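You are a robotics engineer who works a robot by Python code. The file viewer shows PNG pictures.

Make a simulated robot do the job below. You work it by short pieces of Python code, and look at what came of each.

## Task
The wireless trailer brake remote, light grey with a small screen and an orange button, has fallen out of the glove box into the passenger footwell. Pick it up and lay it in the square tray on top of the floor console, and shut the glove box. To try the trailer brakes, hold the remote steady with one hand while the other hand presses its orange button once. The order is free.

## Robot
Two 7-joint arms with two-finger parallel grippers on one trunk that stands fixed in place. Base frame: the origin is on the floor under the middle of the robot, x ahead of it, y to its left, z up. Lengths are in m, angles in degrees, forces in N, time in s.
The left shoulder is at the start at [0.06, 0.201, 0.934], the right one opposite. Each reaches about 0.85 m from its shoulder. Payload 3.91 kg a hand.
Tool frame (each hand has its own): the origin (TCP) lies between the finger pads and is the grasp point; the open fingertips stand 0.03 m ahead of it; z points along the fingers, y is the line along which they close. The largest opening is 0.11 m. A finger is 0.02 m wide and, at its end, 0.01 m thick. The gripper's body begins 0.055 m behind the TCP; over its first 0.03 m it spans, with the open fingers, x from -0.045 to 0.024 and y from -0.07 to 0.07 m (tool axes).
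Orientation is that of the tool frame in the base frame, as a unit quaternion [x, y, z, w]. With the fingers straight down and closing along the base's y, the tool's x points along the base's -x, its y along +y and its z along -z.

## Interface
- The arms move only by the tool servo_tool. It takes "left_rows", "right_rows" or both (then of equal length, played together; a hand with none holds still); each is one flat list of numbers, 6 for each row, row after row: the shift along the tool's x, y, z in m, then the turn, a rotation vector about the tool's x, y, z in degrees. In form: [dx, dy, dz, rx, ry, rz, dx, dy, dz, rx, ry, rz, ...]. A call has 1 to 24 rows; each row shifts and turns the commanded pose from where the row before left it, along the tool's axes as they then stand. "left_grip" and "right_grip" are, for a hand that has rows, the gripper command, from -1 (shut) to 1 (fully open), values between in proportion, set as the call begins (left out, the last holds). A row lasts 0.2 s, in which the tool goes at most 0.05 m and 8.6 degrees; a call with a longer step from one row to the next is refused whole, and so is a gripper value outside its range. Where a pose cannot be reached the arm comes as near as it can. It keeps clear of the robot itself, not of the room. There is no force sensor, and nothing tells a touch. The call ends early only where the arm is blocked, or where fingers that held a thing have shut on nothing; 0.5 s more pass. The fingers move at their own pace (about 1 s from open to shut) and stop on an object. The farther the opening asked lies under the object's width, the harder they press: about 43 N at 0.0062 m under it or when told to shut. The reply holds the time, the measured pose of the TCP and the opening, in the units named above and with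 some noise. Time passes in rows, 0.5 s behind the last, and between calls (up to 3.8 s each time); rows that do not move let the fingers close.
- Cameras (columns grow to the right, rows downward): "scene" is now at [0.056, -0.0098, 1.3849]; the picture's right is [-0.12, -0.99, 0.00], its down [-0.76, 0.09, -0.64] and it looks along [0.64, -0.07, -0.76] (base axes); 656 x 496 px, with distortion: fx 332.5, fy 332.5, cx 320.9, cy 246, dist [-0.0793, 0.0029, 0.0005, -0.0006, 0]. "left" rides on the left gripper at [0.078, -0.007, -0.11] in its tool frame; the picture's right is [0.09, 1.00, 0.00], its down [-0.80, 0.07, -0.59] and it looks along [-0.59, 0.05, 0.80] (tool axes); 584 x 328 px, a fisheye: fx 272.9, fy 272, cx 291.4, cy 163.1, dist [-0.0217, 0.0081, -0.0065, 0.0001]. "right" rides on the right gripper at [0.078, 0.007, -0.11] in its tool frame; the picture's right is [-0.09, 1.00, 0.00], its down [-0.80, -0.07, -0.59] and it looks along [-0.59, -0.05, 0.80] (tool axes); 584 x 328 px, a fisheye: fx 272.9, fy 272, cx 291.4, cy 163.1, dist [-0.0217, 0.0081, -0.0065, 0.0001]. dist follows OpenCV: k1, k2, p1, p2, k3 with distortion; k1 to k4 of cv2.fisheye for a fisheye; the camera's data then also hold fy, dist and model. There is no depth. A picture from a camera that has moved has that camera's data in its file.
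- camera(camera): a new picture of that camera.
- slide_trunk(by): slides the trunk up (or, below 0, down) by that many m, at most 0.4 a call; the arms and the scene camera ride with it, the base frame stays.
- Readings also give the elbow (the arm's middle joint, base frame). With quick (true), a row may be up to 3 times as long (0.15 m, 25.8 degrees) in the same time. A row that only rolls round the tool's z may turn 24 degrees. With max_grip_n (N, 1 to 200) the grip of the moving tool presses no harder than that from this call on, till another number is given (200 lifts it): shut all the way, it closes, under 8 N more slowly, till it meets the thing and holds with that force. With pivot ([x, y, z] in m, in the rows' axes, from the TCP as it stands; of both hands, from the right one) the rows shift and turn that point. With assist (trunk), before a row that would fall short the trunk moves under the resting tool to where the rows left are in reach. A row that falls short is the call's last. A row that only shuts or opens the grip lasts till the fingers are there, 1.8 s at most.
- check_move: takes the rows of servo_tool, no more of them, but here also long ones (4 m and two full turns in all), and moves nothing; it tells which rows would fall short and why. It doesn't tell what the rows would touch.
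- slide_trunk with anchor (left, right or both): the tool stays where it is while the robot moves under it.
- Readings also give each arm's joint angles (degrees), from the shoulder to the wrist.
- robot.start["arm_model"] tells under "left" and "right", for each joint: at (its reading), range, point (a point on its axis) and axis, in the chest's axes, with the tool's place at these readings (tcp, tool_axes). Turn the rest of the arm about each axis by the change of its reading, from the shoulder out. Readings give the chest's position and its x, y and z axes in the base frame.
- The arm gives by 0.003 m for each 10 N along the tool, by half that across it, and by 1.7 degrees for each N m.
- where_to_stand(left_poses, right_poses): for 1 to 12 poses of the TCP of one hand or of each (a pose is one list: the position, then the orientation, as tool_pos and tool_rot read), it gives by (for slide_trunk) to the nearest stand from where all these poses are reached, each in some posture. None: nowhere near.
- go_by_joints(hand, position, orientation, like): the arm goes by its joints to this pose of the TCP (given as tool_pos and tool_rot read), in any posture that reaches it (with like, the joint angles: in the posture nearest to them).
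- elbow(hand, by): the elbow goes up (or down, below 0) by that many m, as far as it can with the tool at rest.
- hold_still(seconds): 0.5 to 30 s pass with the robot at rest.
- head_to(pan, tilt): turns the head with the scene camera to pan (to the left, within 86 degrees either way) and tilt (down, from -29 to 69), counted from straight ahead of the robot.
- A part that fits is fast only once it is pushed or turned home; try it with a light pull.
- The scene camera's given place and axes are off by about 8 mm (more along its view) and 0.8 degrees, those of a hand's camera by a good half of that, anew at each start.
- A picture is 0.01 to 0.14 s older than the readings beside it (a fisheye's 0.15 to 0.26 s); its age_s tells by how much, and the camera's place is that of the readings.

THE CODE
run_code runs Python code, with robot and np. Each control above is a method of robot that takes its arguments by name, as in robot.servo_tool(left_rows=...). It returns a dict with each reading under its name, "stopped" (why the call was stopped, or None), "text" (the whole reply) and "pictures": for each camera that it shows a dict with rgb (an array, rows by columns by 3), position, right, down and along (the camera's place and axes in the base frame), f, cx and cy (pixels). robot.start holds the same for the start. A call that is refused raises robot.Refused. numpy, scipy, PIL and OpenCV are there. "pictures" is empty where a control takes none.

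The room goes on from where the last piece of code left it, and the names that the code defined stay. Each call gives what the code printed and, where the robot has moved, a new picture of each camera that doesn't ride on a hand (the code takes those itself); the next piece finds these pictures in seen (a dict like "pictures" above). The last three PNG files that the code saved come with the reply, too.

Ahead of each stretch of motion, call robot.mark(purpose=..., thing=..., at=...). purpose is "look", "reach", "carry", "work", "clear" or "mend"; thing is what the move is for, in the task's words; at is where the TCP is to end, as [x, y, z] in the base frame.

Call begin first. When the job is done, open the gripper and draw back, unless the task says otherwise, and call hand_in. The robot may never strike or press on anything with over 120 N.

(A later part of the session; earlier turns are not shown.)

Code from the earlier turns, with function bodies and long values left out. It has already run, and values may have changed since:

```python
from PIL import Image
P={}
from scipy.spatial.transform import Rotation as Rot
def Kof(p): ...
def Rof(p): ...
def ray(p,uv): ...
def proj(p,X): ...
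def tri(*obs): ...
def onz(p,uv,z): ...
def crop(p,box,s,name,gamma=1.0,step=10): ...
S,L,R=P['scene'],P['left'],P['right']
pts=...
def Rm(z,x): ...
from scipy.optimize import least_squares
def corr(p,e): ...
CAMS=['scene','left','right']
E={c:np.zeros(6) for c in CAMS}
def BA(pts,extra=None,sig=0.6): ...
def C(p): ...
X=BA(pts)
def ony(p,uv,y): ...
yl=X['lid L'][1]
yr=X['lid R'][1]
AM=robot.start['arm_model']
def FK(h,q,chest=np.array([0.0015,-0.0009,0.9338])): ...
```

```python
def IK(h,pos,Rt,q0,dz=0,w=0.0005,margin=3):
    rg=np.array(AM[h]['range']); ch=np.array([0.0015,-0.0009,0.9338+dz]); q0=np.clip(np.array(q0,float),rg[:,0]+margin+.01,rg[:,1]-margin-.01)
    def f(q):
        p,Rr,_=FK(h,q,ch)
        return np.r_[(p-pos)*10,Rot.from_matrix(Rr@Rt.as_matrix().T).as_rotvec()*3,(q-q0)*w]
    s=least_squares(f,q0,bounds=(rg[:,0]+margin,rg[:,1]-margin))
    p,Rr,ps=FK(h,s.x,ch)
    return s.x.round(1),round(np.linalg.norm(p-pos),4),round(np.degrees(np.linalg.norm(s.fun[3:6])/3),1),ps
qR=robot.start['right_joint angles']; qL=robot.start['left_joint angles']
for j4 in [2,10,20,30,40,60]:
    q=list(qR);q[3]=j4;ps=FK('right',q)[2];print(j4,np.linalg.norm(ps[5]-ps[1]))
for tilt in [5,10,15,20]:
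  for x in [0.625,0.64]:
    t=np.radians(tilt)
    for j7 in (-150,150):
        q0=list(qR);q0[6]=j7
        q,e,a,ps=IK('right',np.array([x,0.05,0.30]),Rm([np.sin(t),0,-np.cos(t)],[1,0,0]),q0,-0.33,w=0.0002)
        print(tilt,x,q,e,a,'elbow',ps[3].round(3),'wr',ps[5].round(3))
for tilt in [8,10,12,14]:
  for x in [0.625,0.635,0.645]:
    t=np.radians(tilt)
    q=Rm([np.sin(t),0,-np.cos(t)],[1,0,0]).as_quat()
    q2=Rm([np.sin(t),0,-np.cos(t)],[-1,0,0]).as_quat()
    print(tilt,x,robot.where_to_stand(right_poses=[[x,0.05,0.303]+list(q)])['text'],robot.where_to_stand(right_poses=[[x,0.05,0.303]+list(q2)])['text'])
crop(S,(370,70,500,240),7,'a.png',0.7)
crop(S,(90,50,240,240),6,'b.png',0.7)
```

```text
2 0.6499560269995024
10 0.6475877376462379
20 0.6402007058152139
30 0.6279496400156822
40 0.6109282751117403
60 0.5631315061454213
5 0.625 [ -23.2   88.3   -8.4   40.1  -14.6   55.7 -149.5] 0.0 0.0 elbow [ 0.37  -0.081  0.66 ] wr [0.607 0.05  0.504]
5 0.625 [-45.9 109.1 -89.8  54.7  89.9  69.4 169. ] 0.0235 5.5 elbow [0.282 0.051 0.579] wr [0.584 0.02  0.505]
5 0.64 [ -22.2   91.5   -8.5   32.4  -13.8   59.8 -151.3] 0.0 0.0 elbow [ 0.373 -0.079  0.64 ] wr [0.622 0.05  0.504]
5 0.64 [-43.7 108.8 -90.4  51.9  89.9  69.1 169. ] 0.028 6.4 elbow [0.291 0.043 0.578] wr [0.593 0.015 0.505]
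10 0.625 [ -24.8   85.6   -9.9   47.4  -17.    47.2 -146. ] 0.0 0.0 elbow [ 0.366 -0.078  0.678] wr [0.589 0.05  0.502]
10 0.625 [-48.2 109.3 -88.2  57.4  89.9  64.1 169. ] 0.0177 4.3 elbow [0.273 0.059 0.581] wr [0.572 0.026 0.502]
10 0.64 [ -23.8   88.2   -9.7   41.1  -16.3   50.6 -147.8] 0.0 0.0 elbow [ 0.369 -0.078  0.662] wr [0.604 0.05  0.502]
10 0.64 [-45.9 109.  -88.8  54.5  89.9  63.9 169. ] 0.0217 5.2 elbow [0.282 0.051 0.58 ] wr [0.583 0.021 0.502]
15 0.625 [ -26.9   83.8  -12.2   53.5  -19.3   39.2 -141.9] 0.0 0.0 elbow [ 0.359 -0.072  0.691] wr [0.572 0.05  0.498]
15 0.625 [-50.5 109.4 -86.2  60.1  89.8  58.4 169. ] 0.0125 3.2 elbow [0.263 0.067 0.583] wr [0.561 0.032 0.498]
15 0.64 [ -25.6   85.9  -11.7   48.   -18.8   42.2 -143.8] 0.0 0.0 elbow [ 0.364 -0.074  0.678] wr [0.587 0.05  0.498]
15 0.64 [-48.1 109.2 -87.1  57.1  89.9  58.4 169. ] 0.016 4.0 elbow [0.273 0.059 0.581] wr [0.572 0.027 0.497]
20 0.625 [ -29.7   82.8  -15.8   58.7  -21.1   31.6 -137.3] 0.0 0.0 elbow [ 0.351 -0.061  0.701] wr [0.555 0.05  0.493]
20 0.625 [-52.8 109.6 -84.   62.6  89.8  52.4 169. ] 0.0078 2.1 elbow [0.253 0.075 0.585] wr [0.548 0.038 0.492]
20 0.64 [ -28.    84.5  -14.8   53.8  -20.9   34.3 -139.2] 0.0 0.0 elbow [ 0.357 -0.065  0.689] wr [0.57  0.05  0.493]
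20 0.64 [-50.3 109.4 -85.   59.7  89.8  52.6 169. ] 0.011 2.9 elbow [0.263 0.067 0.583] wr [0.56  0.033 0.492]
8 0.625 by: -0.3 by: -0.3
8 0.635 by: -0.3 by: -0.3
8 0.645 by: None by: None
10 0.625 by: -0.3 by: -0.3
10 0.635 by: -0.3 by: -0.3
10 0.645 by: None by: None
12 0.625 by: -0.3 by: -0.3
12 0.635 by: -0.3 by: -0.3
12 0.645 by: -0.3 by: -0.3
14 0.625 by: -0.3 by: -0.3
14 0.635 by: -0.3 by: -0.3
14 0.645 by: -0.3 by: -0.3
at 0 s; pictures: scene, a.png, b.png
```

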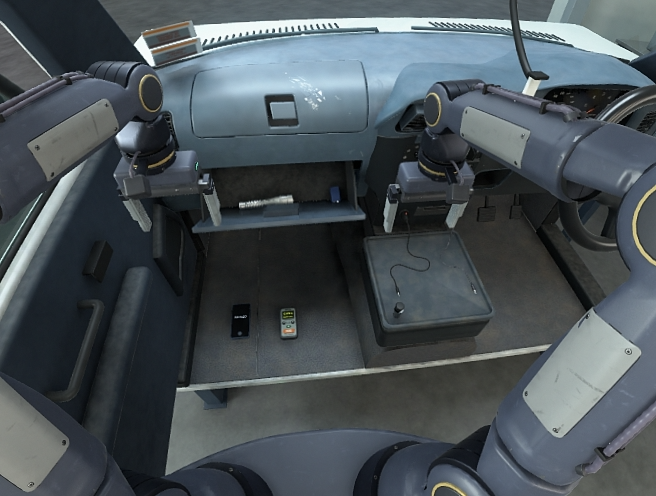

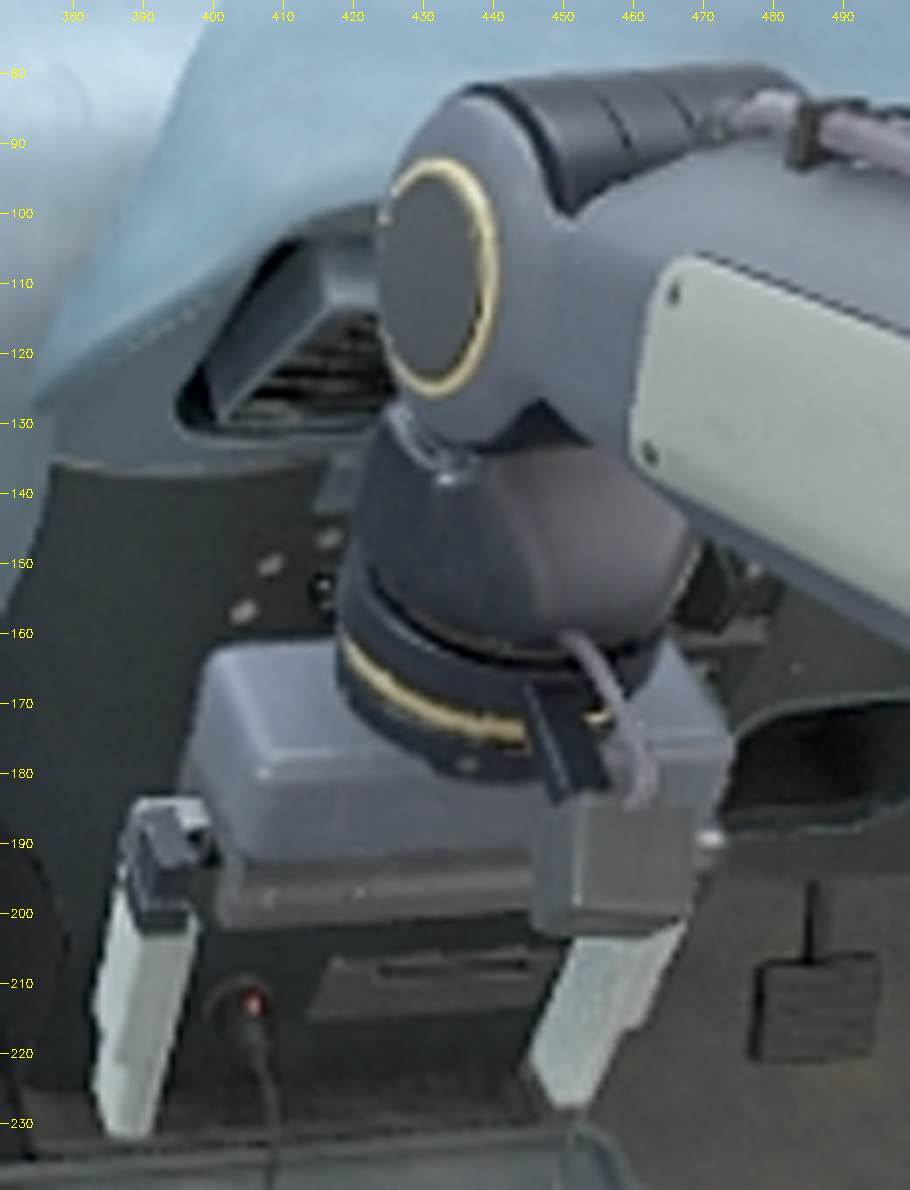

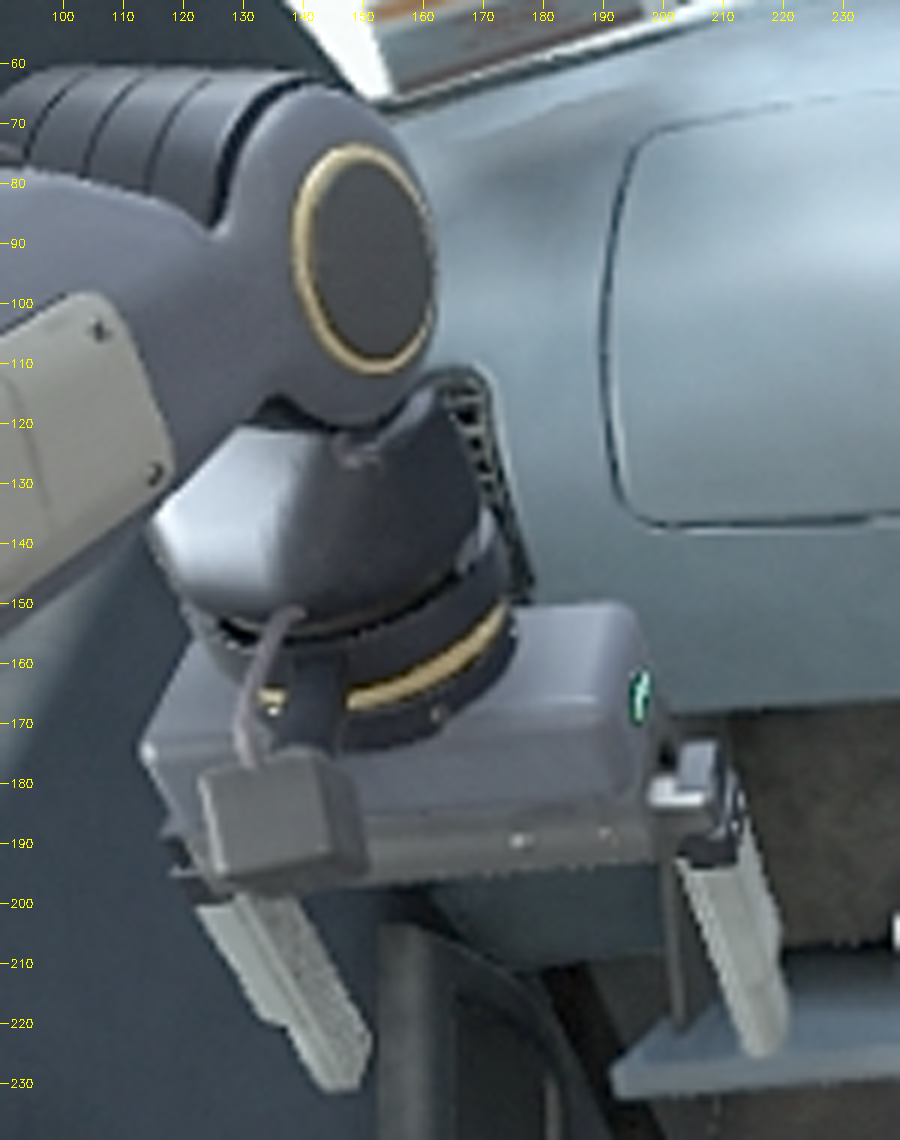

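```python
from scipy.spatial.transform import Slerp
from scipy.interpolate import PchipInterpolator
ST=dict(robot.start)
def upd(r):
    for k,v in r.items():
        if k!='pictures': ST[k]=v
    return r
def pose(h): return np.array(ST[h+'_tool_pos'],float),Rot.from_quat(ST[h+'_tool_rot'])
def path(start,wps,v=0.04,w=7.5,n=None,ease=True):
    W=[start]+[(np.array(p,float),r) for p,r in wps]
    c=np.r_[0,np.cumsum([max(np.linalg.norm(b[0]-a[0])/v,np.degrees((a[1].inv()*b[1]).magnitude())/w,1e-3) for a,b in zip(W,W[1:])])]
    if n is None: n=max(1,int(np.ceil(c[-1]+(1 if ease and c[-1]>1.5 else 0))))
    wt=np.ones(n)
    if ease and n>2: wt[0]=wt[-1]=.5
    s=np.clip(np.cumsum(wt)/wt.sum()*c[-1],0,c[-1])
    Pp=PchipInterpolator(c,np.array([a[0] for a in W]))(s); Rs=Slerp(c,Rot.concatenate([a[1] for a in W]))(s)
    return [(Pp[i],Rs[i]) for i in range(n)]
def rows(start,ps):
    out=[];a=start
    for b in ps:
        out+=list(a[1].inv().apply(b[0]-a[0]))+list(np.degrees((a[1].inv()*b[1]).as_rotvec())); a=b
    return [float(x) for x in out]
def mx(rw):
    a=np.array(rw).reshape(-1,6); return len(a),np.linalg.norm(a[:,:3],axis=1).max().round(4),np.linalg.norm(a[:,3:],axis=1).max().round(2)
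def show(hs=('left','right')):
    print('t',ST['t'],'stopped',ST['stopped'],'chest',ST['chest position'])
    for h in hs:
        p,r=pose(h); m=r.as_matrix()
        print(h,p,'z',m[:,2].round(3),'x',m[:,0].round(3),'w',ST[h+'_gripper_width'],'q',ST[h+'_joint angles'],'el',ST[h+'_elbow'])
def snap(c,name=None,s=2,g=0.8):
    p=robot.camera(camera=c)['pictures'][c]; p['cam']=c
    if name: crop(p,(0,0,p['rgb'].shape[1],p['rgb'].shape[0]),s,name,g,20)
    return p
def fwd(pitch): 
    t=np.radians(pitch); return Rm([np.cos(t),0,-np.sin(t)],[-np.sin(t),0,-np.cos(t)])
print('armrest',tri((C(S),(140,268)),(C(L),(410,118))))
print('wheel',tri((C(S),(608,248)),(C(R),(10,132))))
ps=path(pose('left'),[([0.62,0.16,0.69],fwd(15))]); rw=rows(pose('left'),ps); print(mx(rw))
r=robot.check_move(left_rows=rw); print(r['text'])
q=qL
for p_,r_ in ps:
    q,e,a,pp=IK('left',p_,r_,q); print(q,e,a,pp[3].round(2))
```

```text
armrest (array([0.5617, 0.3797, 0.7466]), [0.0026, 0.0026])
wheel (array([ 0.4727, -0.7816,  0.7838]), [0.0042, 0.0042])
(11, np.float64(0.0342), np.float64(7.5))
every row is in reach
[-13.3  21.5   0.5  83.6 -21.1  77.   18.4] 0.0 0.0 [0.18 0.28 1.24]
[-13.   20.9  -0.2  90.8 -24.4  63.4  21. ] 0.0 0.0 [0.18 0.28 1.24]
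[-13.2  21.5  -1.8  97.4 -29.3  49.5  25.3] 0.0 0.0 [0.18 0.28 1.24]
[-14.9  23.4  -5.7 103.3 -36.8  35.   32.7] 0.0 0.0 [0.19 0.27 1.24]
[-22.2  27.7 -16.9 108.2 -47.7  19.1  45.2] 0.0 0.0 [0.2  0.25 1.24]
[-39.9  39.8 -43.3 111.6 -39.9  -3.3  46.5] 0.0 0.0 [0.23 0.16 1.23]
[-44.3  53.6 -52.8 113.3 -26.2 -21.7  42.9] 0.0 0.0 [0.25 0.09 1.19]
[-43.7  65.7 -54.8 112.9 -13.5 -36.   40.2] 0.0 0.0 [0.28 0.05 1.14]
[-41.5  76.6 -54.1 110.2  -1.6 -47.4  38. ] 0.0 0.0 [0.31 0.02 1.08]
[-38.6  86.3 -52.4 105.    9.6 -56.4  35.5] 0.0 0.0 [0.32 0.01 1.03]
[-36.9  90.8 -51.5 101.6  14.8 -60.1  34.1] 0.0 0.0 [0.33 0.01 1.  ]
at 0 s; pictures: scene
```

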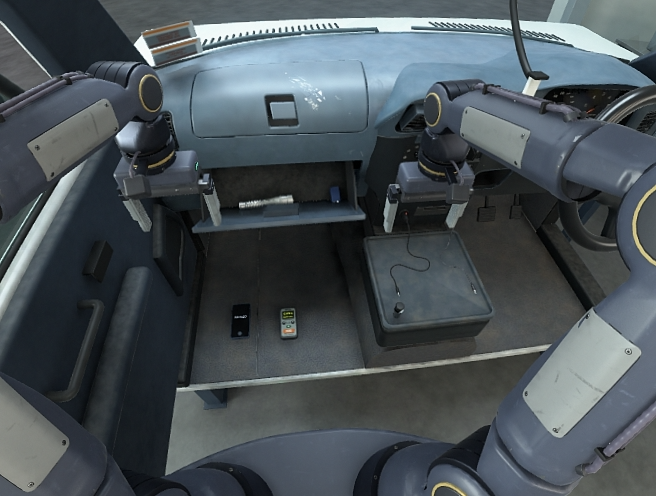

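```python
robot.mark(purpose='reach',thing='glove box',at=[0.478,0.187,0.75])
upd(robot.slide_trunk(by=-0.25)); show()
S1=snap('scene','a.png');L1=snap('left','b.png');R1=snap('right','c.png')
```

```text
t 3.6 stopped None chest [0.001, -0.0006, 0.6844]
left [0.4783 0.1884 0.7508] z [-0.002  0.    -1.   ] x [-1.     0.     0.002] w 0.1102 q [-13.6, 21.7, 1.0, 80.0, -19.9, 83.9, 17.6] el [0.1817, 0.2838, 0.992]
right [ 0.4679 -0.2317  0.7114] z [-0.002  0.    -1.   ] x [-1.     0.     0.002] w 0.1101 q [-19.0, 19.6, -15.7, 87.7, -15.3, 75.4, 8.2] el [0.1694, -0.2741, 0.9998]
at 4 s; pictures: scene, a.png, b.png, c.png
```

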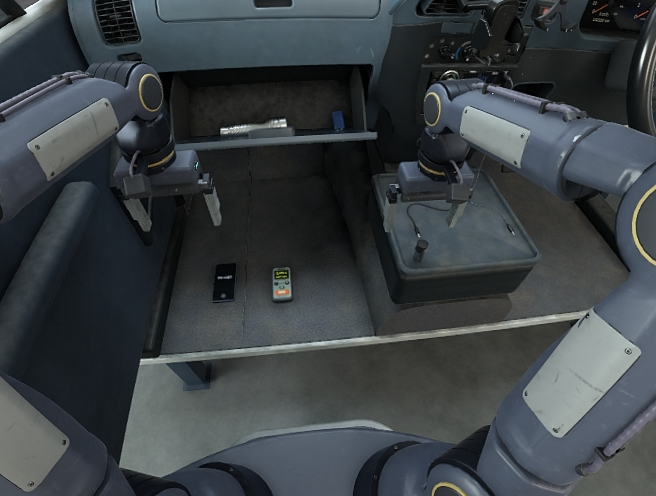

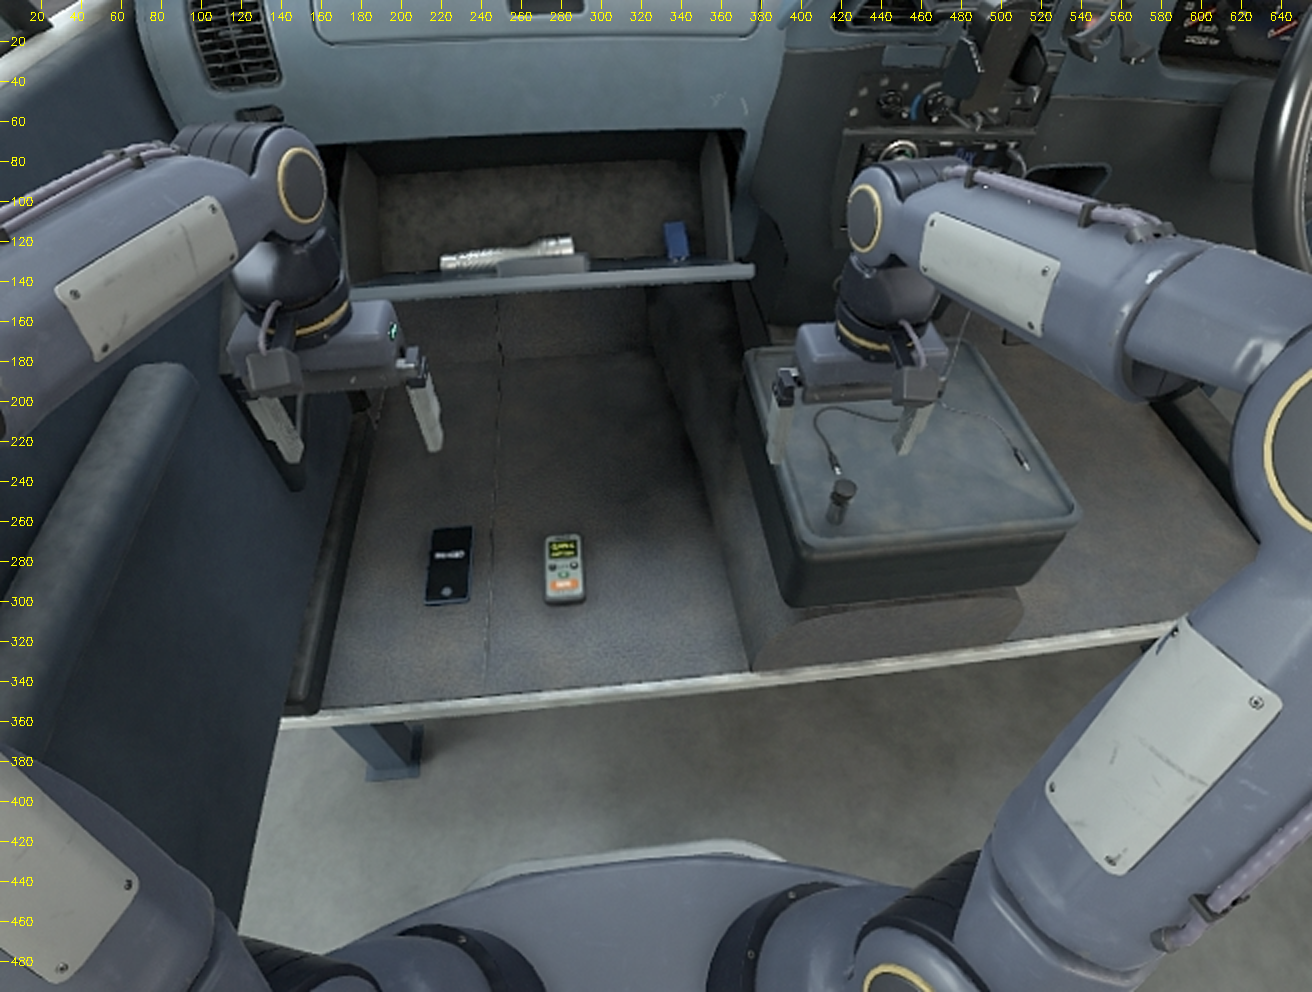

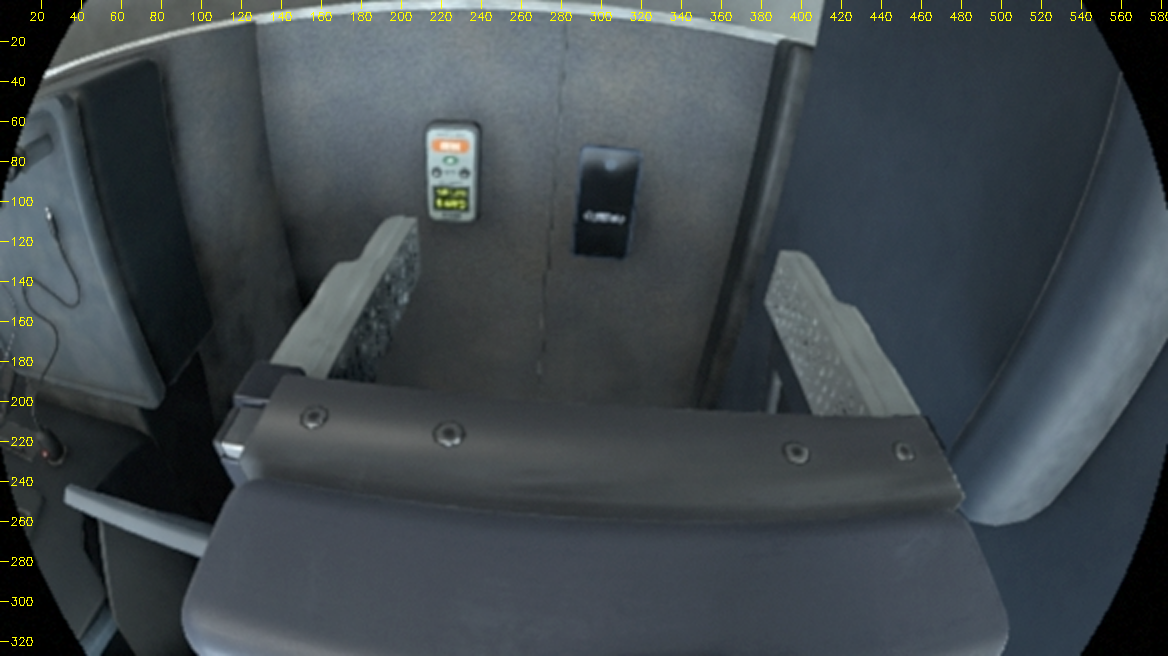

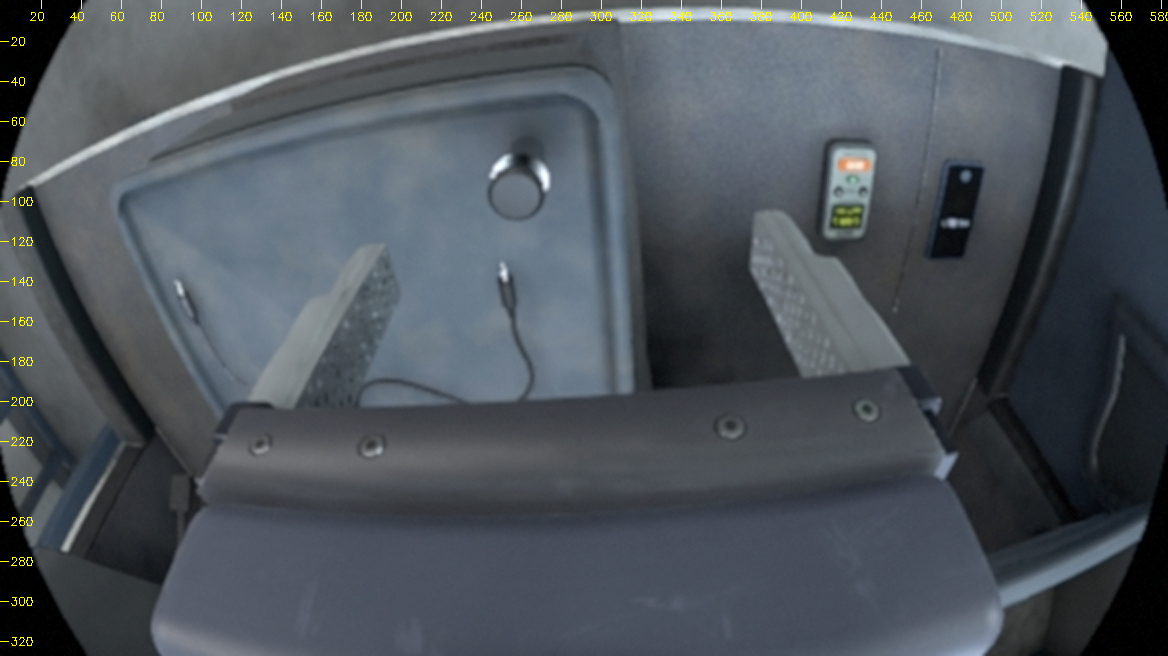

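```python
def multi(items,name):
    ims=[]
    for it in items:
        crop(it[0],it[1],it[2],'/tmp/_t.bmp',*it[3:]); ims.append(np.array(Image.open('/tmp/_t.bmp')))
    H=max(i.shape[0] for i in ims)
    Image.fromarray(np.hstack([np.pad(i,((0,H-i.shape[0]),(0,6),(0,0))) for i in ims])).save(name)
multi([(S1,(260,255,305,315),10,0.8),(L1,(205,50,250,120),10,0.8),(R1,(400,60,445,130),10,0.8)],'a.png')
multi([(S1,(320,40,400,160),8,0.6),(L1,(0,210,80,328),8,0.6)],'b.png')
multi([(S1,(400,210,440,275),10,0.8),(S1,(495,210,525,275),10,0.8),(R1,(235,65,285,160),8,0.8),(R1,(80,125,105,170),8,0.8)],'c.png')
for k in X: print(k,[proj(C(p),X[k])[0].round(1) for p in (S1,L1,R1)])
```

```text
button [array([282. , 292.9]), array([226. ,  71.9]), array([425.9,  81.8])]
screen [array([281.5, 275.5]), array([226.4,  97.7]), array([421.8, 107.4])]
phonetext [array([225.2, 278.3]), array([301.9, 107.1]), array([476. , 110.9])]
lid L [array([158.9, 153.7]), array([350.3, 295.8]), array([591.7, 245.7])]
lid R [array([376.2, 139.4]), array([ 34.7, 240.4]), array([340. , 327.8])]
led [array([423.8, 142. ]), array([ 24. , 225.1]), array([232.4, 308.7])]
plug [array([417. , 235.3]), array([ 26.6, 105.5]), array([251.9, 134.7])]
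plug2 [array([510.8, 234.1]), array([-18. , 103.4]), array([ 91.9, 141.6])]
trayFL [array([372.5, 175. ]), array([ 78.8, 202.5]), array([314.4, 253.4])]
knobtop [array([420.6, 245.5]), array([ 7.8, 82.1]), array([258.4,  93.3])]
openTR [array([371.6,  68.8]), array([ 50.7, 326.3]), array([334.2, 413.9])]
scr [array([371.3,  55.6]), array([ 41. , 340.4]), array([343.9, 436.8])]
lidRin [array([376.4, 133.8]), array([ 34.3, 247.5]), array([339., 337.])]
lidLin [array([158.1, 147.4]), array([349.3, 306.3]), array([592. , 252.7])]
wallR [array([364.2, 131.2]), array([ 51.8, 256.9]), array([355. , 334.7])]
wallL [array([174.3, 143.7]), array([323.7, 306.4]), array([573.2, 261.9])]
upL [array([160.6,  22.8]), array([296.4, 463.5]), array([574.2, 378.2])]
upR [array([376. ,  18.5]), array([ 30.4, 373. ]), array([345.2, 479.6])]
at 4 s; pictures: a.png, b.png, c.png
```

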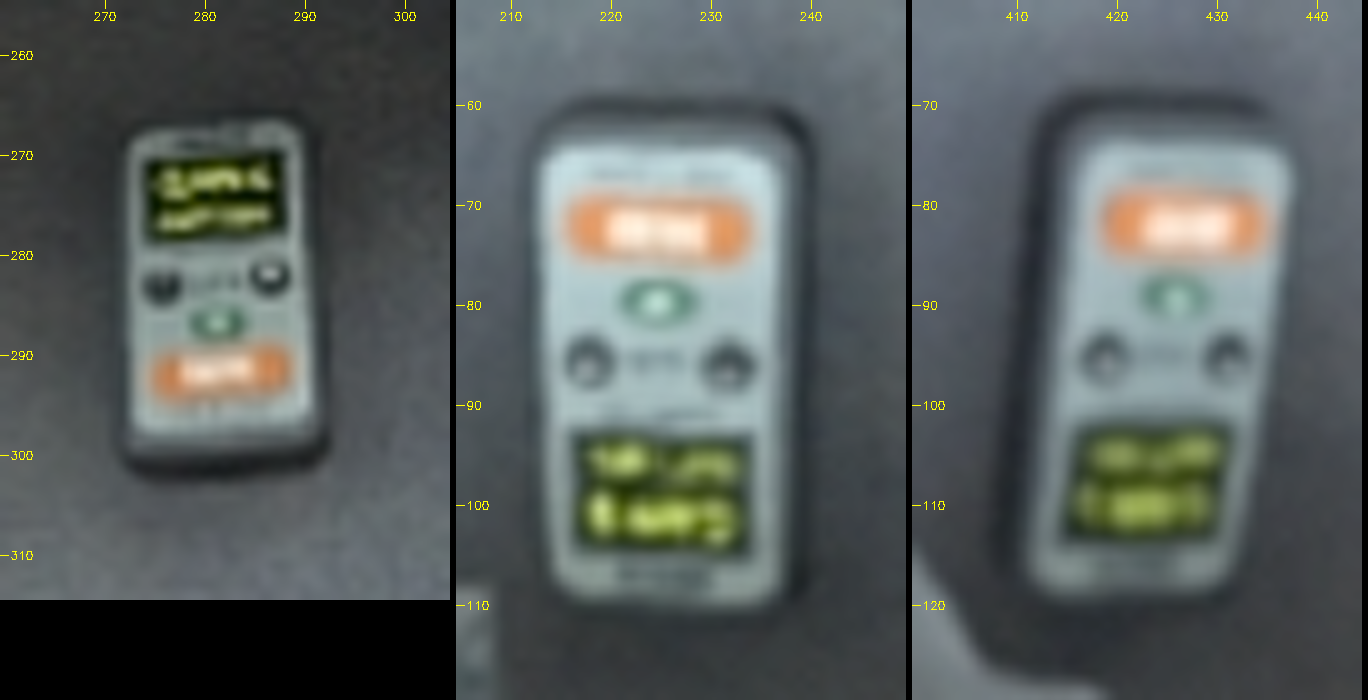

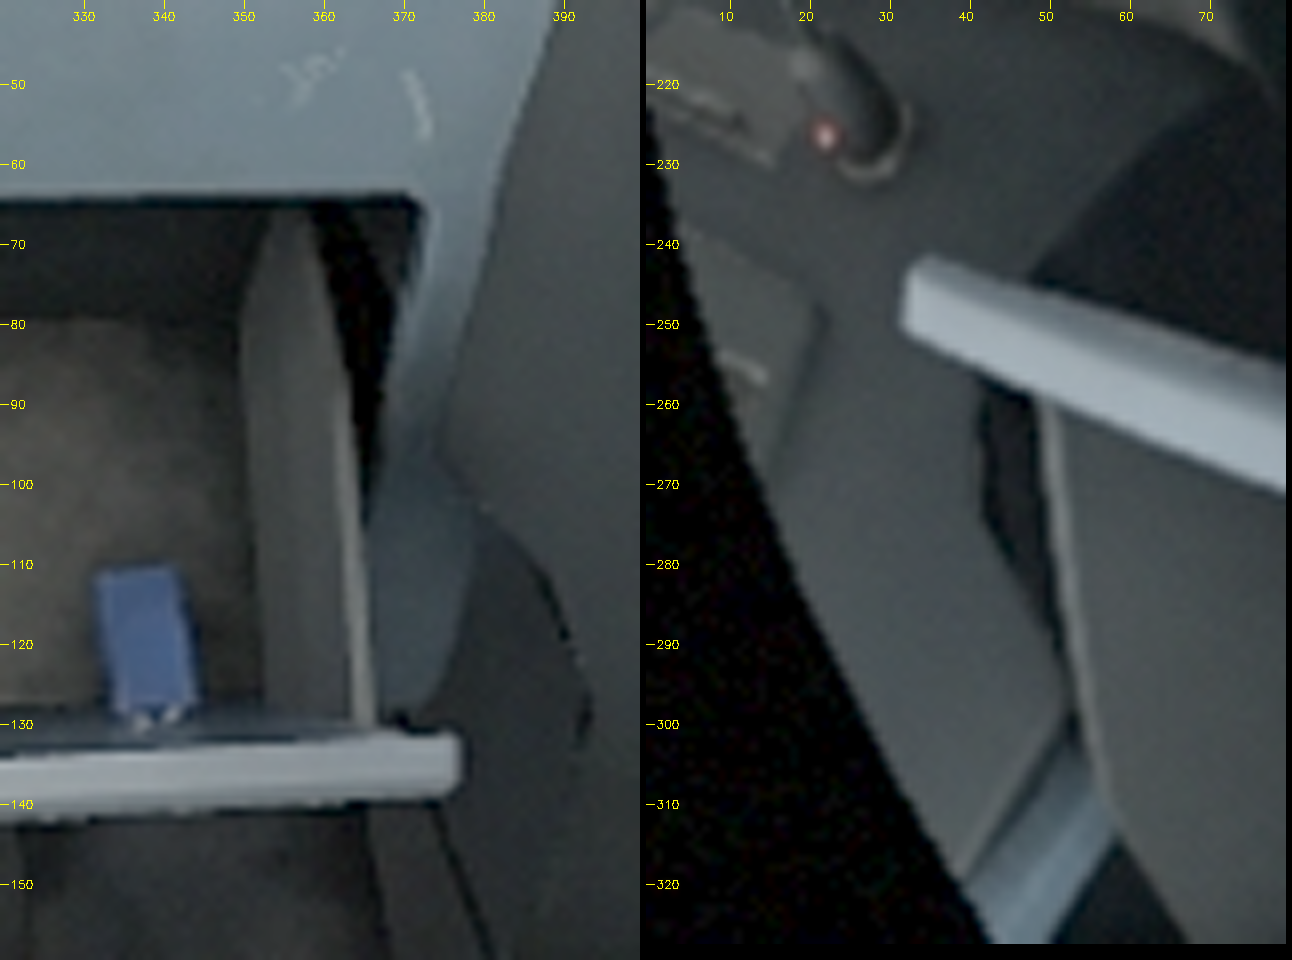

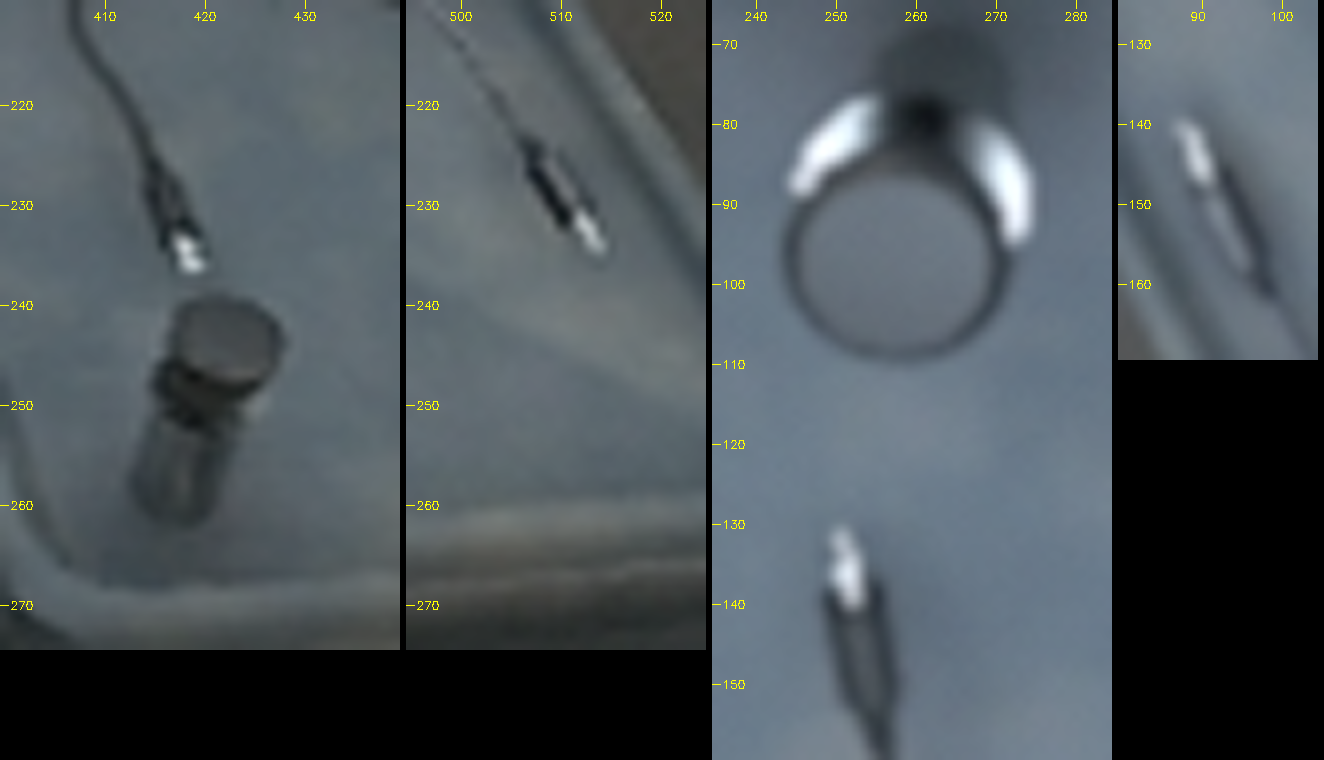

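```python
pts['button']+=[(S1,(281.5,291.7)),(L1,(224.8,72.6)),(R1,(427,82.1))]
pts['screen']+=[(S1,(281,274.2)),(L1,(225.3,98.8)),(R1,(423,107.8))]
pts['green']=[(S,(288.2,326)),(L,(243.7,53)),(S1,(281.3,286.8)),(L1,(224.7,79.7)),(R1,(425.9,89.2))]
pts['lid R']+=[(S1,(377,139)),(L1,(33,242))]
pts['lidRin']+=[(S1,(377,131.3)),(L1,(31.3,250.4))]
pts['led']+=[(L1,(22,226.3))]
pts['plug']+=[(S1,(418.2,235)),(R1,(251.3,135.5))]
pts['plug2']+=[(S1,(512.8,232.8)),(R1,(89.3,143.5))]
pts['knobtop']+=[(S1,(422,243.5)),(R1,(257.5,97.3))]
pts['scr']+=[(S1,(372,52.5))]
pts['openTR']=[(S,(362,159.7)),(S1,(372.5,63.3))]
pts['dashb']=[(S,(365,195.5)),(S1,(374,128))]
X=BA(pts)
for k in X: print(k,X[k])
print('open TL',ony(C(R),(534.5,234.5),X['lid L'][1]))
ps=path(pose('left'),[([0.62,0.13,0.70],fwd(12))]); rw=rows(pose('left'),ps); print(mx(rw))
r=robot.check_move(left_rows=rw); print(r['text'])
q=qL
for p_,r_ in ps:
    q,e,a,pp=IK('left',p_,r_,q,-0.25); print(q,e,a,pp[3].round(2))
```

```text
scene [-3.7 -1.5  8.4] [-0.49 -0.13 -0.5 ]
left [-2.5 -0.7 -3.2] [ 0.1  -0.46 -0.23]
right [ 1.4 -0.2  0.1] [-0.01  0.14  0.17]
rms 0.2772371032302035
button [0.5758 0.0463 0.3145]
screen [0.6382 0.0459 0.3123]
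phonetext [0.655  0.2173 0.2987]
lid L [0.6784 0.266  0.7337]
lid R [ 0.6846 -0.1993  0.7285]
led [ 0.7429 -0.3396  0.6781]
plug [ 0.531  -0.2807  0.5724]
plug2 [ 0.514  -0.5062  0.5727]
trayFL [ 0.7429 -0.2209  0.5838]
knobtop [ 0.4691 -0.2596  0.6173]
openTR [ 0.7875 -0.198   0.8475]
scr [ 0.7881 -0.1942  0.869 ]
lidRin [ 0.6899 -0.1984  0.7416]
lidLin [0.6849 0.2649 0.745 ]
wallR [ 0.7183 -0.1785  0.7302]
wallL [0.72   0.2429 0.7288]
upL [0.7887 0.2152 0.9496]
upR [ 0.7844 -0.1951  0.9404]
green [0.5923 0.046  0.3144]
dashb [ 0.8762 -0.2459  0.6371]
open TL [0.7935 0.266  0.8492]
(12, np.float64(0.0147), np.float64(7.1))
every row is in reach
[-13.8  21.2   0.8  81.5 -20.9  79.9  18.1] 0.0 0.0 [0.18 0.28 0.99]
[-14.5  19.7   0.8  85.3 -23.5  71.3  20.3] 0.0 0.0 [0.17 0.28 0.99]
[-15.3  18.4   0.5  89.2 -26.8  62.4  23.2] 0.0 0.0 [0.16 0.28 1.  ]
[-16.4  17.6  -0.2  93.2 -31.1  53.3  27.1] 0.0 0.0 [0.16 0.28 1.  ]
[-17.9  17.3  -1.8  97.1 -37.   44.1  32.8] 0.0 0.0 [0.15 0.28 1.  ]
[-20.5  17.6  -4.8 100.8 -45.7  35.   41.3] 0.0 0.0 [0.16 0.28 1.  ]
[-24.9  18.9 -10.3 104.2 -59.   26.2  55.1] 0.0 0.0 [0.16 0.27 1.  ]
[-28.7  21.  -15.5 107.  -83.5  20.   80.3] 0.0001 0.0 [0.17 0.25 1.  ]
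[ -21.5   23.3   -7.3  109.1 -115.5   23.7  110.2] 0.0001 0.0 [0.18 0.26 0.99]
[ -15.2   26.7   -0.4  110.4 -136.3   31.7  128.2] 0.0 0.0 [0.21 0.27 0.98]
[ -11.6   31.     3.   110.8 -149.5   40.9  138.8] 0.0 0.0 [0.23 0.27 0.97]
[ -10.4   33.5    3.9  110.5 -154.5   45.6  142.5] 0.0 0.0 [0.24 0.27 0.96]
at 4 s; pictures: scene
```

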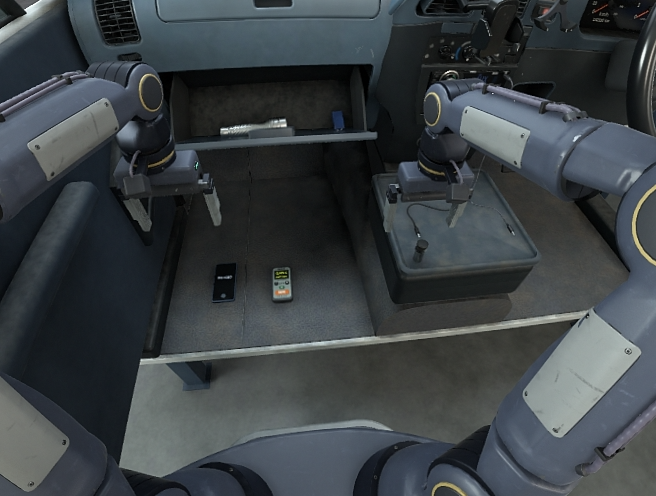

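```python
CMD={h:pose(h) for h in ('left','right')}
def go(left=None,right=None,v=0.04,w=7.5,n=None,check=False,ease=True,**kw):
    W={h:x for h,x in (('left',left),('right',right)) if x is not None}
    if n is None: n=max(len(path(CMD[h],W[h],v,w,ease=ease)) for h in W)
    A={h+'_rows':rows(CMD[h],path(CMD[h],W[h],v,w,n,ease)) for h in W}
    if check:
        print({k:mx(a) for k,a in A.items()}); print(robot.check_move(**A)['text']); return
    r=upd(robot.servo_tool(**A,**kw))
    for h in W:
        tp,tr=np.array(W[h][-1][0],float),W[h][-1][1]
        p,rr=pose(h); print(h,'err mm',((p-tp)*1000).round(1),'deg',np.degrees((rr*tr.inv()).as_rotvec()).round(2))
        CMD[h]=(tp,tr) if r['stopped'] is None else pose(h)
    if r['stopped']: print(r['text'])
    return r
robot.mark(purpose='reach',thing='glove box',at=[0.62,0.13,0.705])
go(left=[([0.62,0.13,0.705],fwd(15))],left_grip=-1); show()
S2=snap('scene');L2=snap('left','b.png',g=0.6)
```

```text
left err mm [-0.5  0.5 -0.4] deg [-0.29  0.11 -0.37]
t 7.0 stopped None chest [0.001, -0.0008, 0.6844]
left [0.6195 0.1305 0.7046] z [ 0.965 -0.008 -0.261] x [-0.261 -0.003 -0.965] w 0.0001 q [-19.9, 31.6, -7.2, 109.7, -151.9, 38.6, 145.4] el [0.2258, 0.2445, 0.9764]
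right [ 0.4678 -0.232   0.7109] z [-0.002  0.    -1.   ] x [-1.     0.     0.002] w 0.1101 q [-19.0, 19.6, -15.7, 87.7, -15.3, 75.3, 8.2] el [0.1694, -0.2741, 0.9998]
at 7 s; pictures: scene, b.png
```

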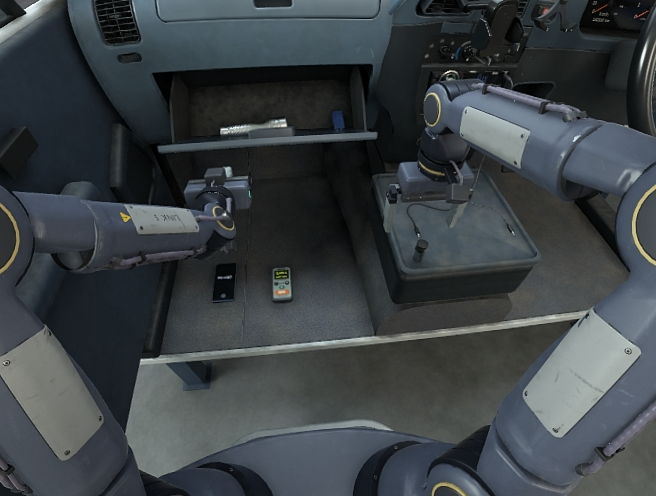

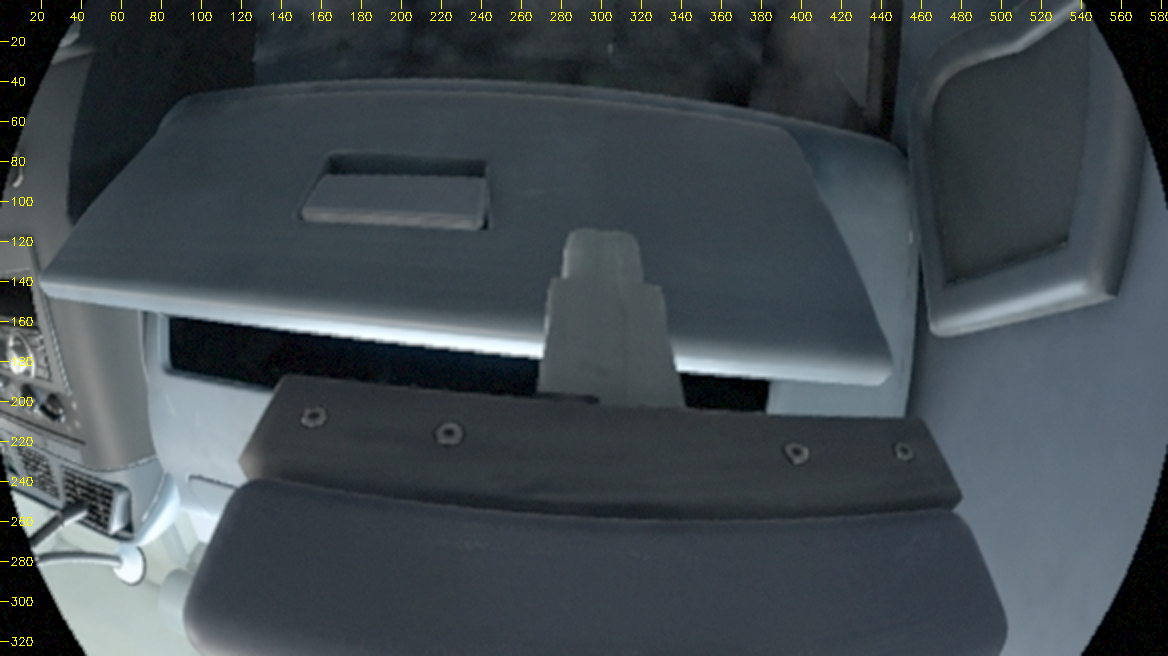

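```python
multi([(L2,(10,35,120,220),5,0.55),(L2,(370,45,470,210),5,0.55)],'a.png')
multi([(S2,(130,55,200,165),8,0.6),(L2,(260,100,350,210),8,0.6)],'b.png')
p,r=pose('left')
for a in [(0.01,-0.01,0.03),(0.01,0.01,0.03),(0.01,0,0.03),(0.01,0,0)]: print(a,proj(L2,p+r.apply(a)).round(1),proj(C(L2),p+r.apply(a)).round(1))
for k in ['lid L','lid R','lidRin','lidLin','openTR','scr']: print(k,proj(C(L2),X[k]).round(1))
```

```text
(0.01, -0.01, 0.03) [[277.1 113.8]] [[284.1 116.3]]
(0.01, 0.01, 0.03) [[312.1 116.6]] [[318.4 119.2]]
(0.01, 0, 0.03) [[294.7 115.1]] [[301.3 117.7]]
(0.01, 0, 0) [[295.4 143.2]] [[302.8 145.6]]
lid L [[447.8 181.2]]
lid R [[ 15.9 139. ]]
lidRin [[ 20.8 147.9]]
lidLin [[439.9 189.4]]
openTR [[ 78.8 190.9]]
scr [[ 83.6 202.8]]
at 7 s; pictures: a.png, b.png
```

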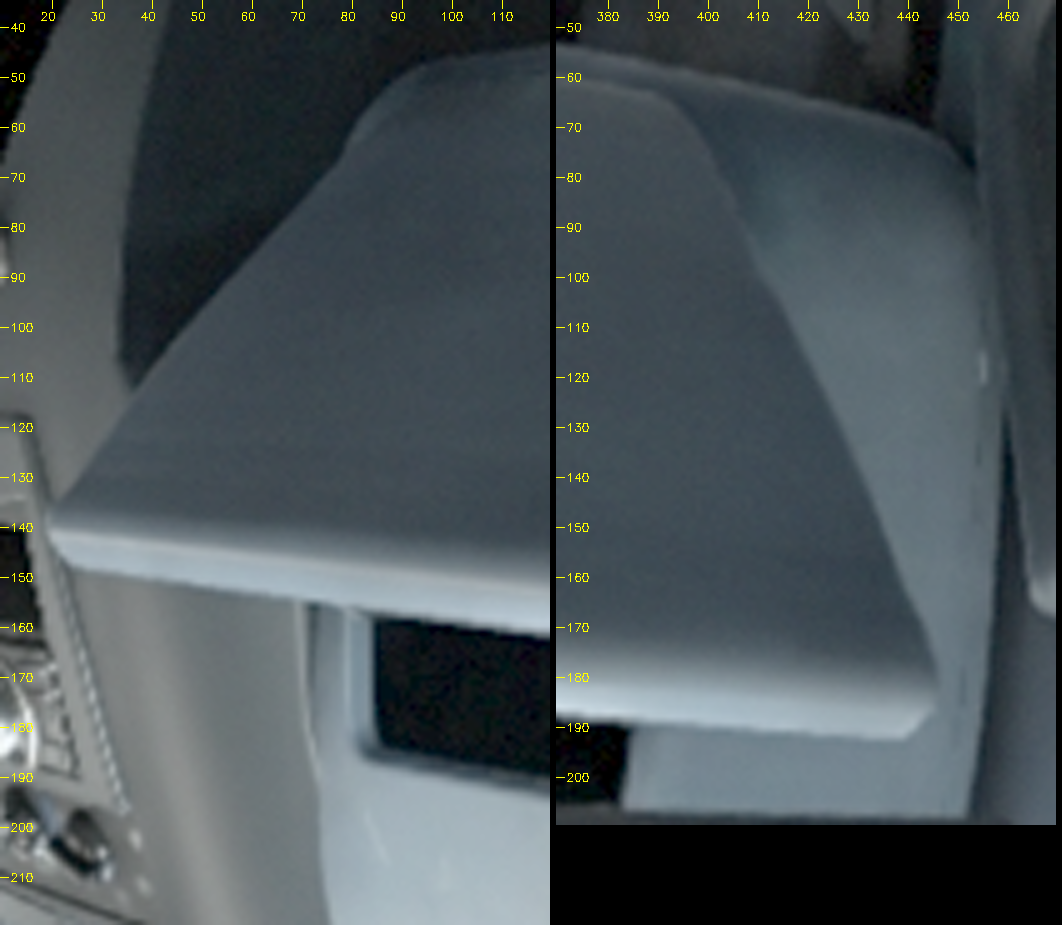

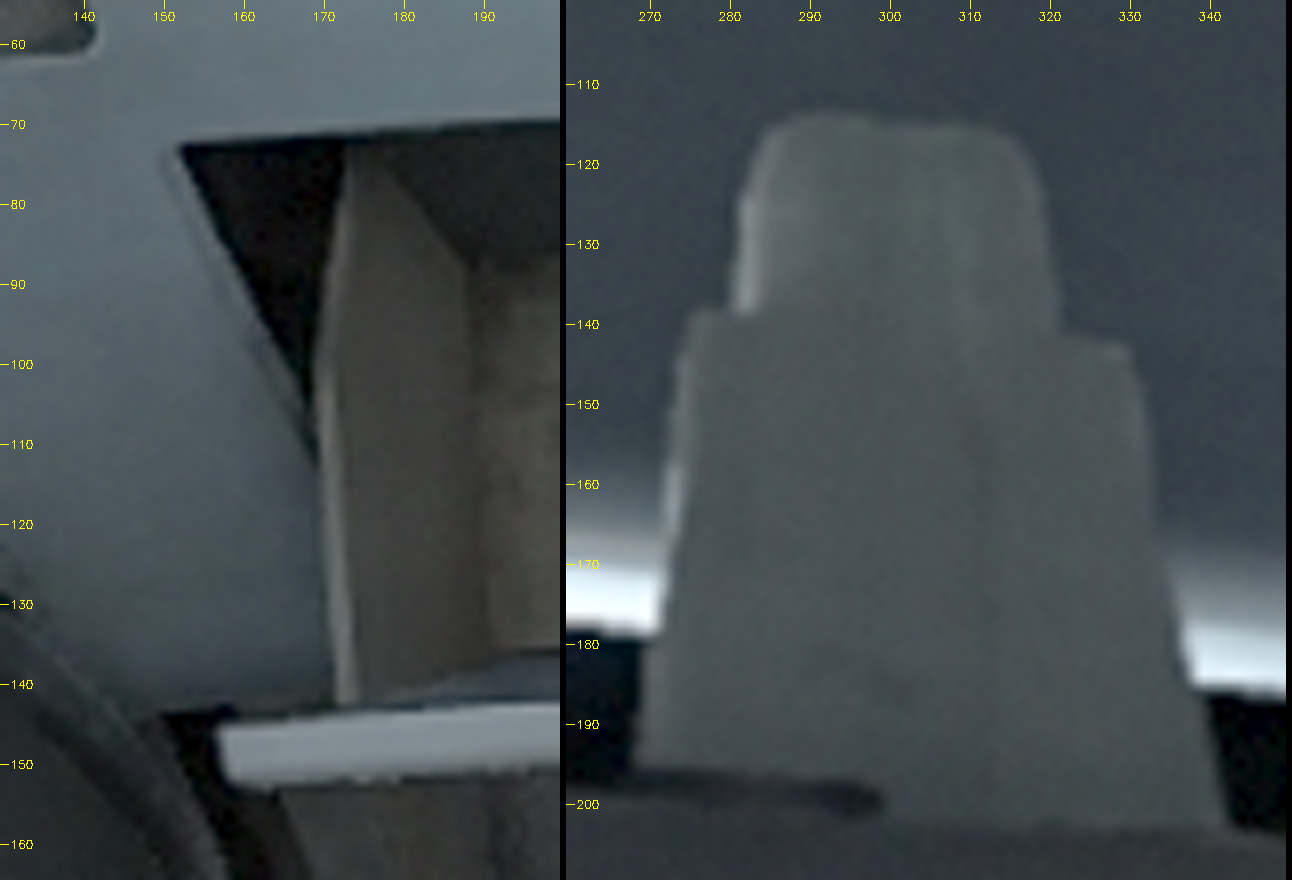

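```python
pts['lidRin']+=[(L2,(23,147.3))]
pts['lidLin']+=[(L2,(439.5,192.3)),(S2,(156.5,145.2))]
pts['openTL']=[(R,(534.5,234.5)),(S2,(150,72.5))]
pts['openTR']+=[(L2,(80.3,187))]
pts['scr']+=[(L2,(84.5,202))]
TOOLPTS=[(L2,pose('left')[0]+pose('left')[1].apply((0.01,0,0.03)),(300.5,114.8))]
def extra(e,X):
    r=[(proj(corr(p,e[p['cam']]),w)[0]-uv)/np.array([1.0,2.0]) for p,w,uv in TOOLPTS]
    return np.concatenate(r)
X=BA(pts,extra)
for k in X: print(k,X[k])
yl=X['lidLin'][1];yr=X['lidRin'][1]
print('left edge');
for uv in [(439.5,192.3),(445.5,186),(445.5,178),(437,152),(427,127),(411,89),(403,75),(393,64.5)]: print(ony(C(L2),uv,yl))
print('right edge');
for uv in [(23,147.3),(19,140),(26,127),(37,112),(56,89),(77,66.5)]: print(ony(C(L2),uv,yr))
print('opening left edge')
for uv in [(150,72.5),(158,93),(166,110)]: print(ony(C(S2),uv,X['openTL'][1]))
for uv in [(534.5,234.5),(526,225),(519,218)]: print(ony(C(R),uv,X['openTL'][1]))
for uv in [(80,186),(79,170),(79,158)]: print(ony(C(L2),uv,X['openTR'][1]))
print('handle',onz(C(L2),(244,114),0.70),onz(C(L2),(149,110),0.70))
```

```text
scene [-3.4 -3.5  8.2] [-0.51 -0.22 -0.56]
left [-2.2  0.9 -4.3] [ 0.14 -0.39 -0.32]
right [ 2.   1.4 -1.4] [-0.04  0.27  0.08]
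rms 0.2801011685591023
button [0.5756 0.0473 0.3178]
screen [0.6379 0.047  0.3156]
phonetext [0.654  0.2179 0.3033]
lid L [0.6771 0.2663 0.7372]
lid R [ 0.6854 -0.1979  0.7304]
led [ 0.7439 -0.338   0.68  ]
plug [ 0.5318 -0.2796  0.5745]
plug2 [ 0.5153 -0.5047  0.575 ]
trayFL [ 0.7432 -0.2192  0.5864]
knobtop [ 0.4699 -0.2587  0.6195]
openTR [ 0.7937 -0.1984  0.8459]
scr [ 0.7894 -0.1932  0.8703]
lidRin [ 0.6913 -0.1972  0.7432]
lidLin [0.6832 0.2659 0.7484]
wallR [ 0.719  -0.1772  0.7321]
wallL [0.7187 0.2435 0.7322]
upL [0.7868 0.2154 0.9526]
upR [ 0.7853 -0.1938  0.9419]
green [0.5921 0.047  0.3176]
dashb [ 0.8776 -0.2445  0.6383]
openTL [0.7944 0.2698 0.852 ]
left edge
[0.683  0.2659 0.7484]
[0.6771 0.2659 0.7391]
[0.6807 0.2659 0.733 ]
[0.7059 0.2659 0.7174]
[0.7355 0.2659 0.7005]
[0.79   0.2659 0.6673]
[0.82   0.2659 0.6523]
[0.8604 0.2659 0.6396]
right edge
[ 0.6921 -0.1972  0.7435]
[ 0.6874 -0.1972  0.7326]
[ 0.7032 -0.1972  0.7209]
[ 0.7267 -0.1972  0.7077]
[ 0.7683 -0.1972  0.6847]
[ 0.8173 -0.1972  0.6577]
opening left edge
[0.7946 0.2698 0.8525]
[0.7992 0.2698 0.8055]
[0.8112 0.2698 0.7589]
[0.7945 0.2698 0.851 ]
[0.8015 0.2698 0.8152]
[0.8085 0.2698 0.7859]
[ 0.793  -0.1984  0.8436]
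[ 0.7989 -0.1984  0.8182]
[ 0.8044 -0.1984  0.7998]
handle [0.6998 0.089  0.7   ] [0.6983 0.005  0.7   ]
at 7 s; pictures: none, as the robot has not moved
```

```python
H=np.array([0.865,0.13,0.657]); c0=np.array([0.705,0.13,0.718]); off=fwd(15).apply([-0.01,0,0.03])
def arc(a): return H+Rot.from_euler('y',a,degrees=True).apply(c0-H)-off
print([arc(a).round(4) for a in (0,44,46,48)])
robot.mark(purpose='work',thing='glove box',at=arc(45.5).round(3).tolist())
wp=[(arc(a),fwd(15)) for a in (-2,5,12,19,26,33,40,45.5)]
go(left=wp,v=0.013); show(['left'])
S3=snap('scene');L3=snap('left','b.png',g=0.6); crop(S3,(130,30,400,170),5,'a.png',0.7)
```

```text
[array([0.6734, 0.13  , 0.7161]), array([0.7607, 0.13  , 0.8101]), array([0.7662, 0.13  , 0.8126]), array([0.7717, 0.13  , 0.8148])]
left err mm [-1.7 -0.7  0.5] deg [ 0.18 -0.3   0.14]
t 10.7 stopped None chest [0.0012, -0.0009, 0.6841]
left [0.7631 0.1293 0.8125] z [ 0.967  0.003 -0.254] x [-0.254  0.002 -0.967] w 0.0001 q [-39.2, 50.1, -48.8, 67.6, -90.4, -1.4, 105.6] el [0.2622, 0.122, 0.9452]
at 11 s; pictures: scene, b.png, a.png
```

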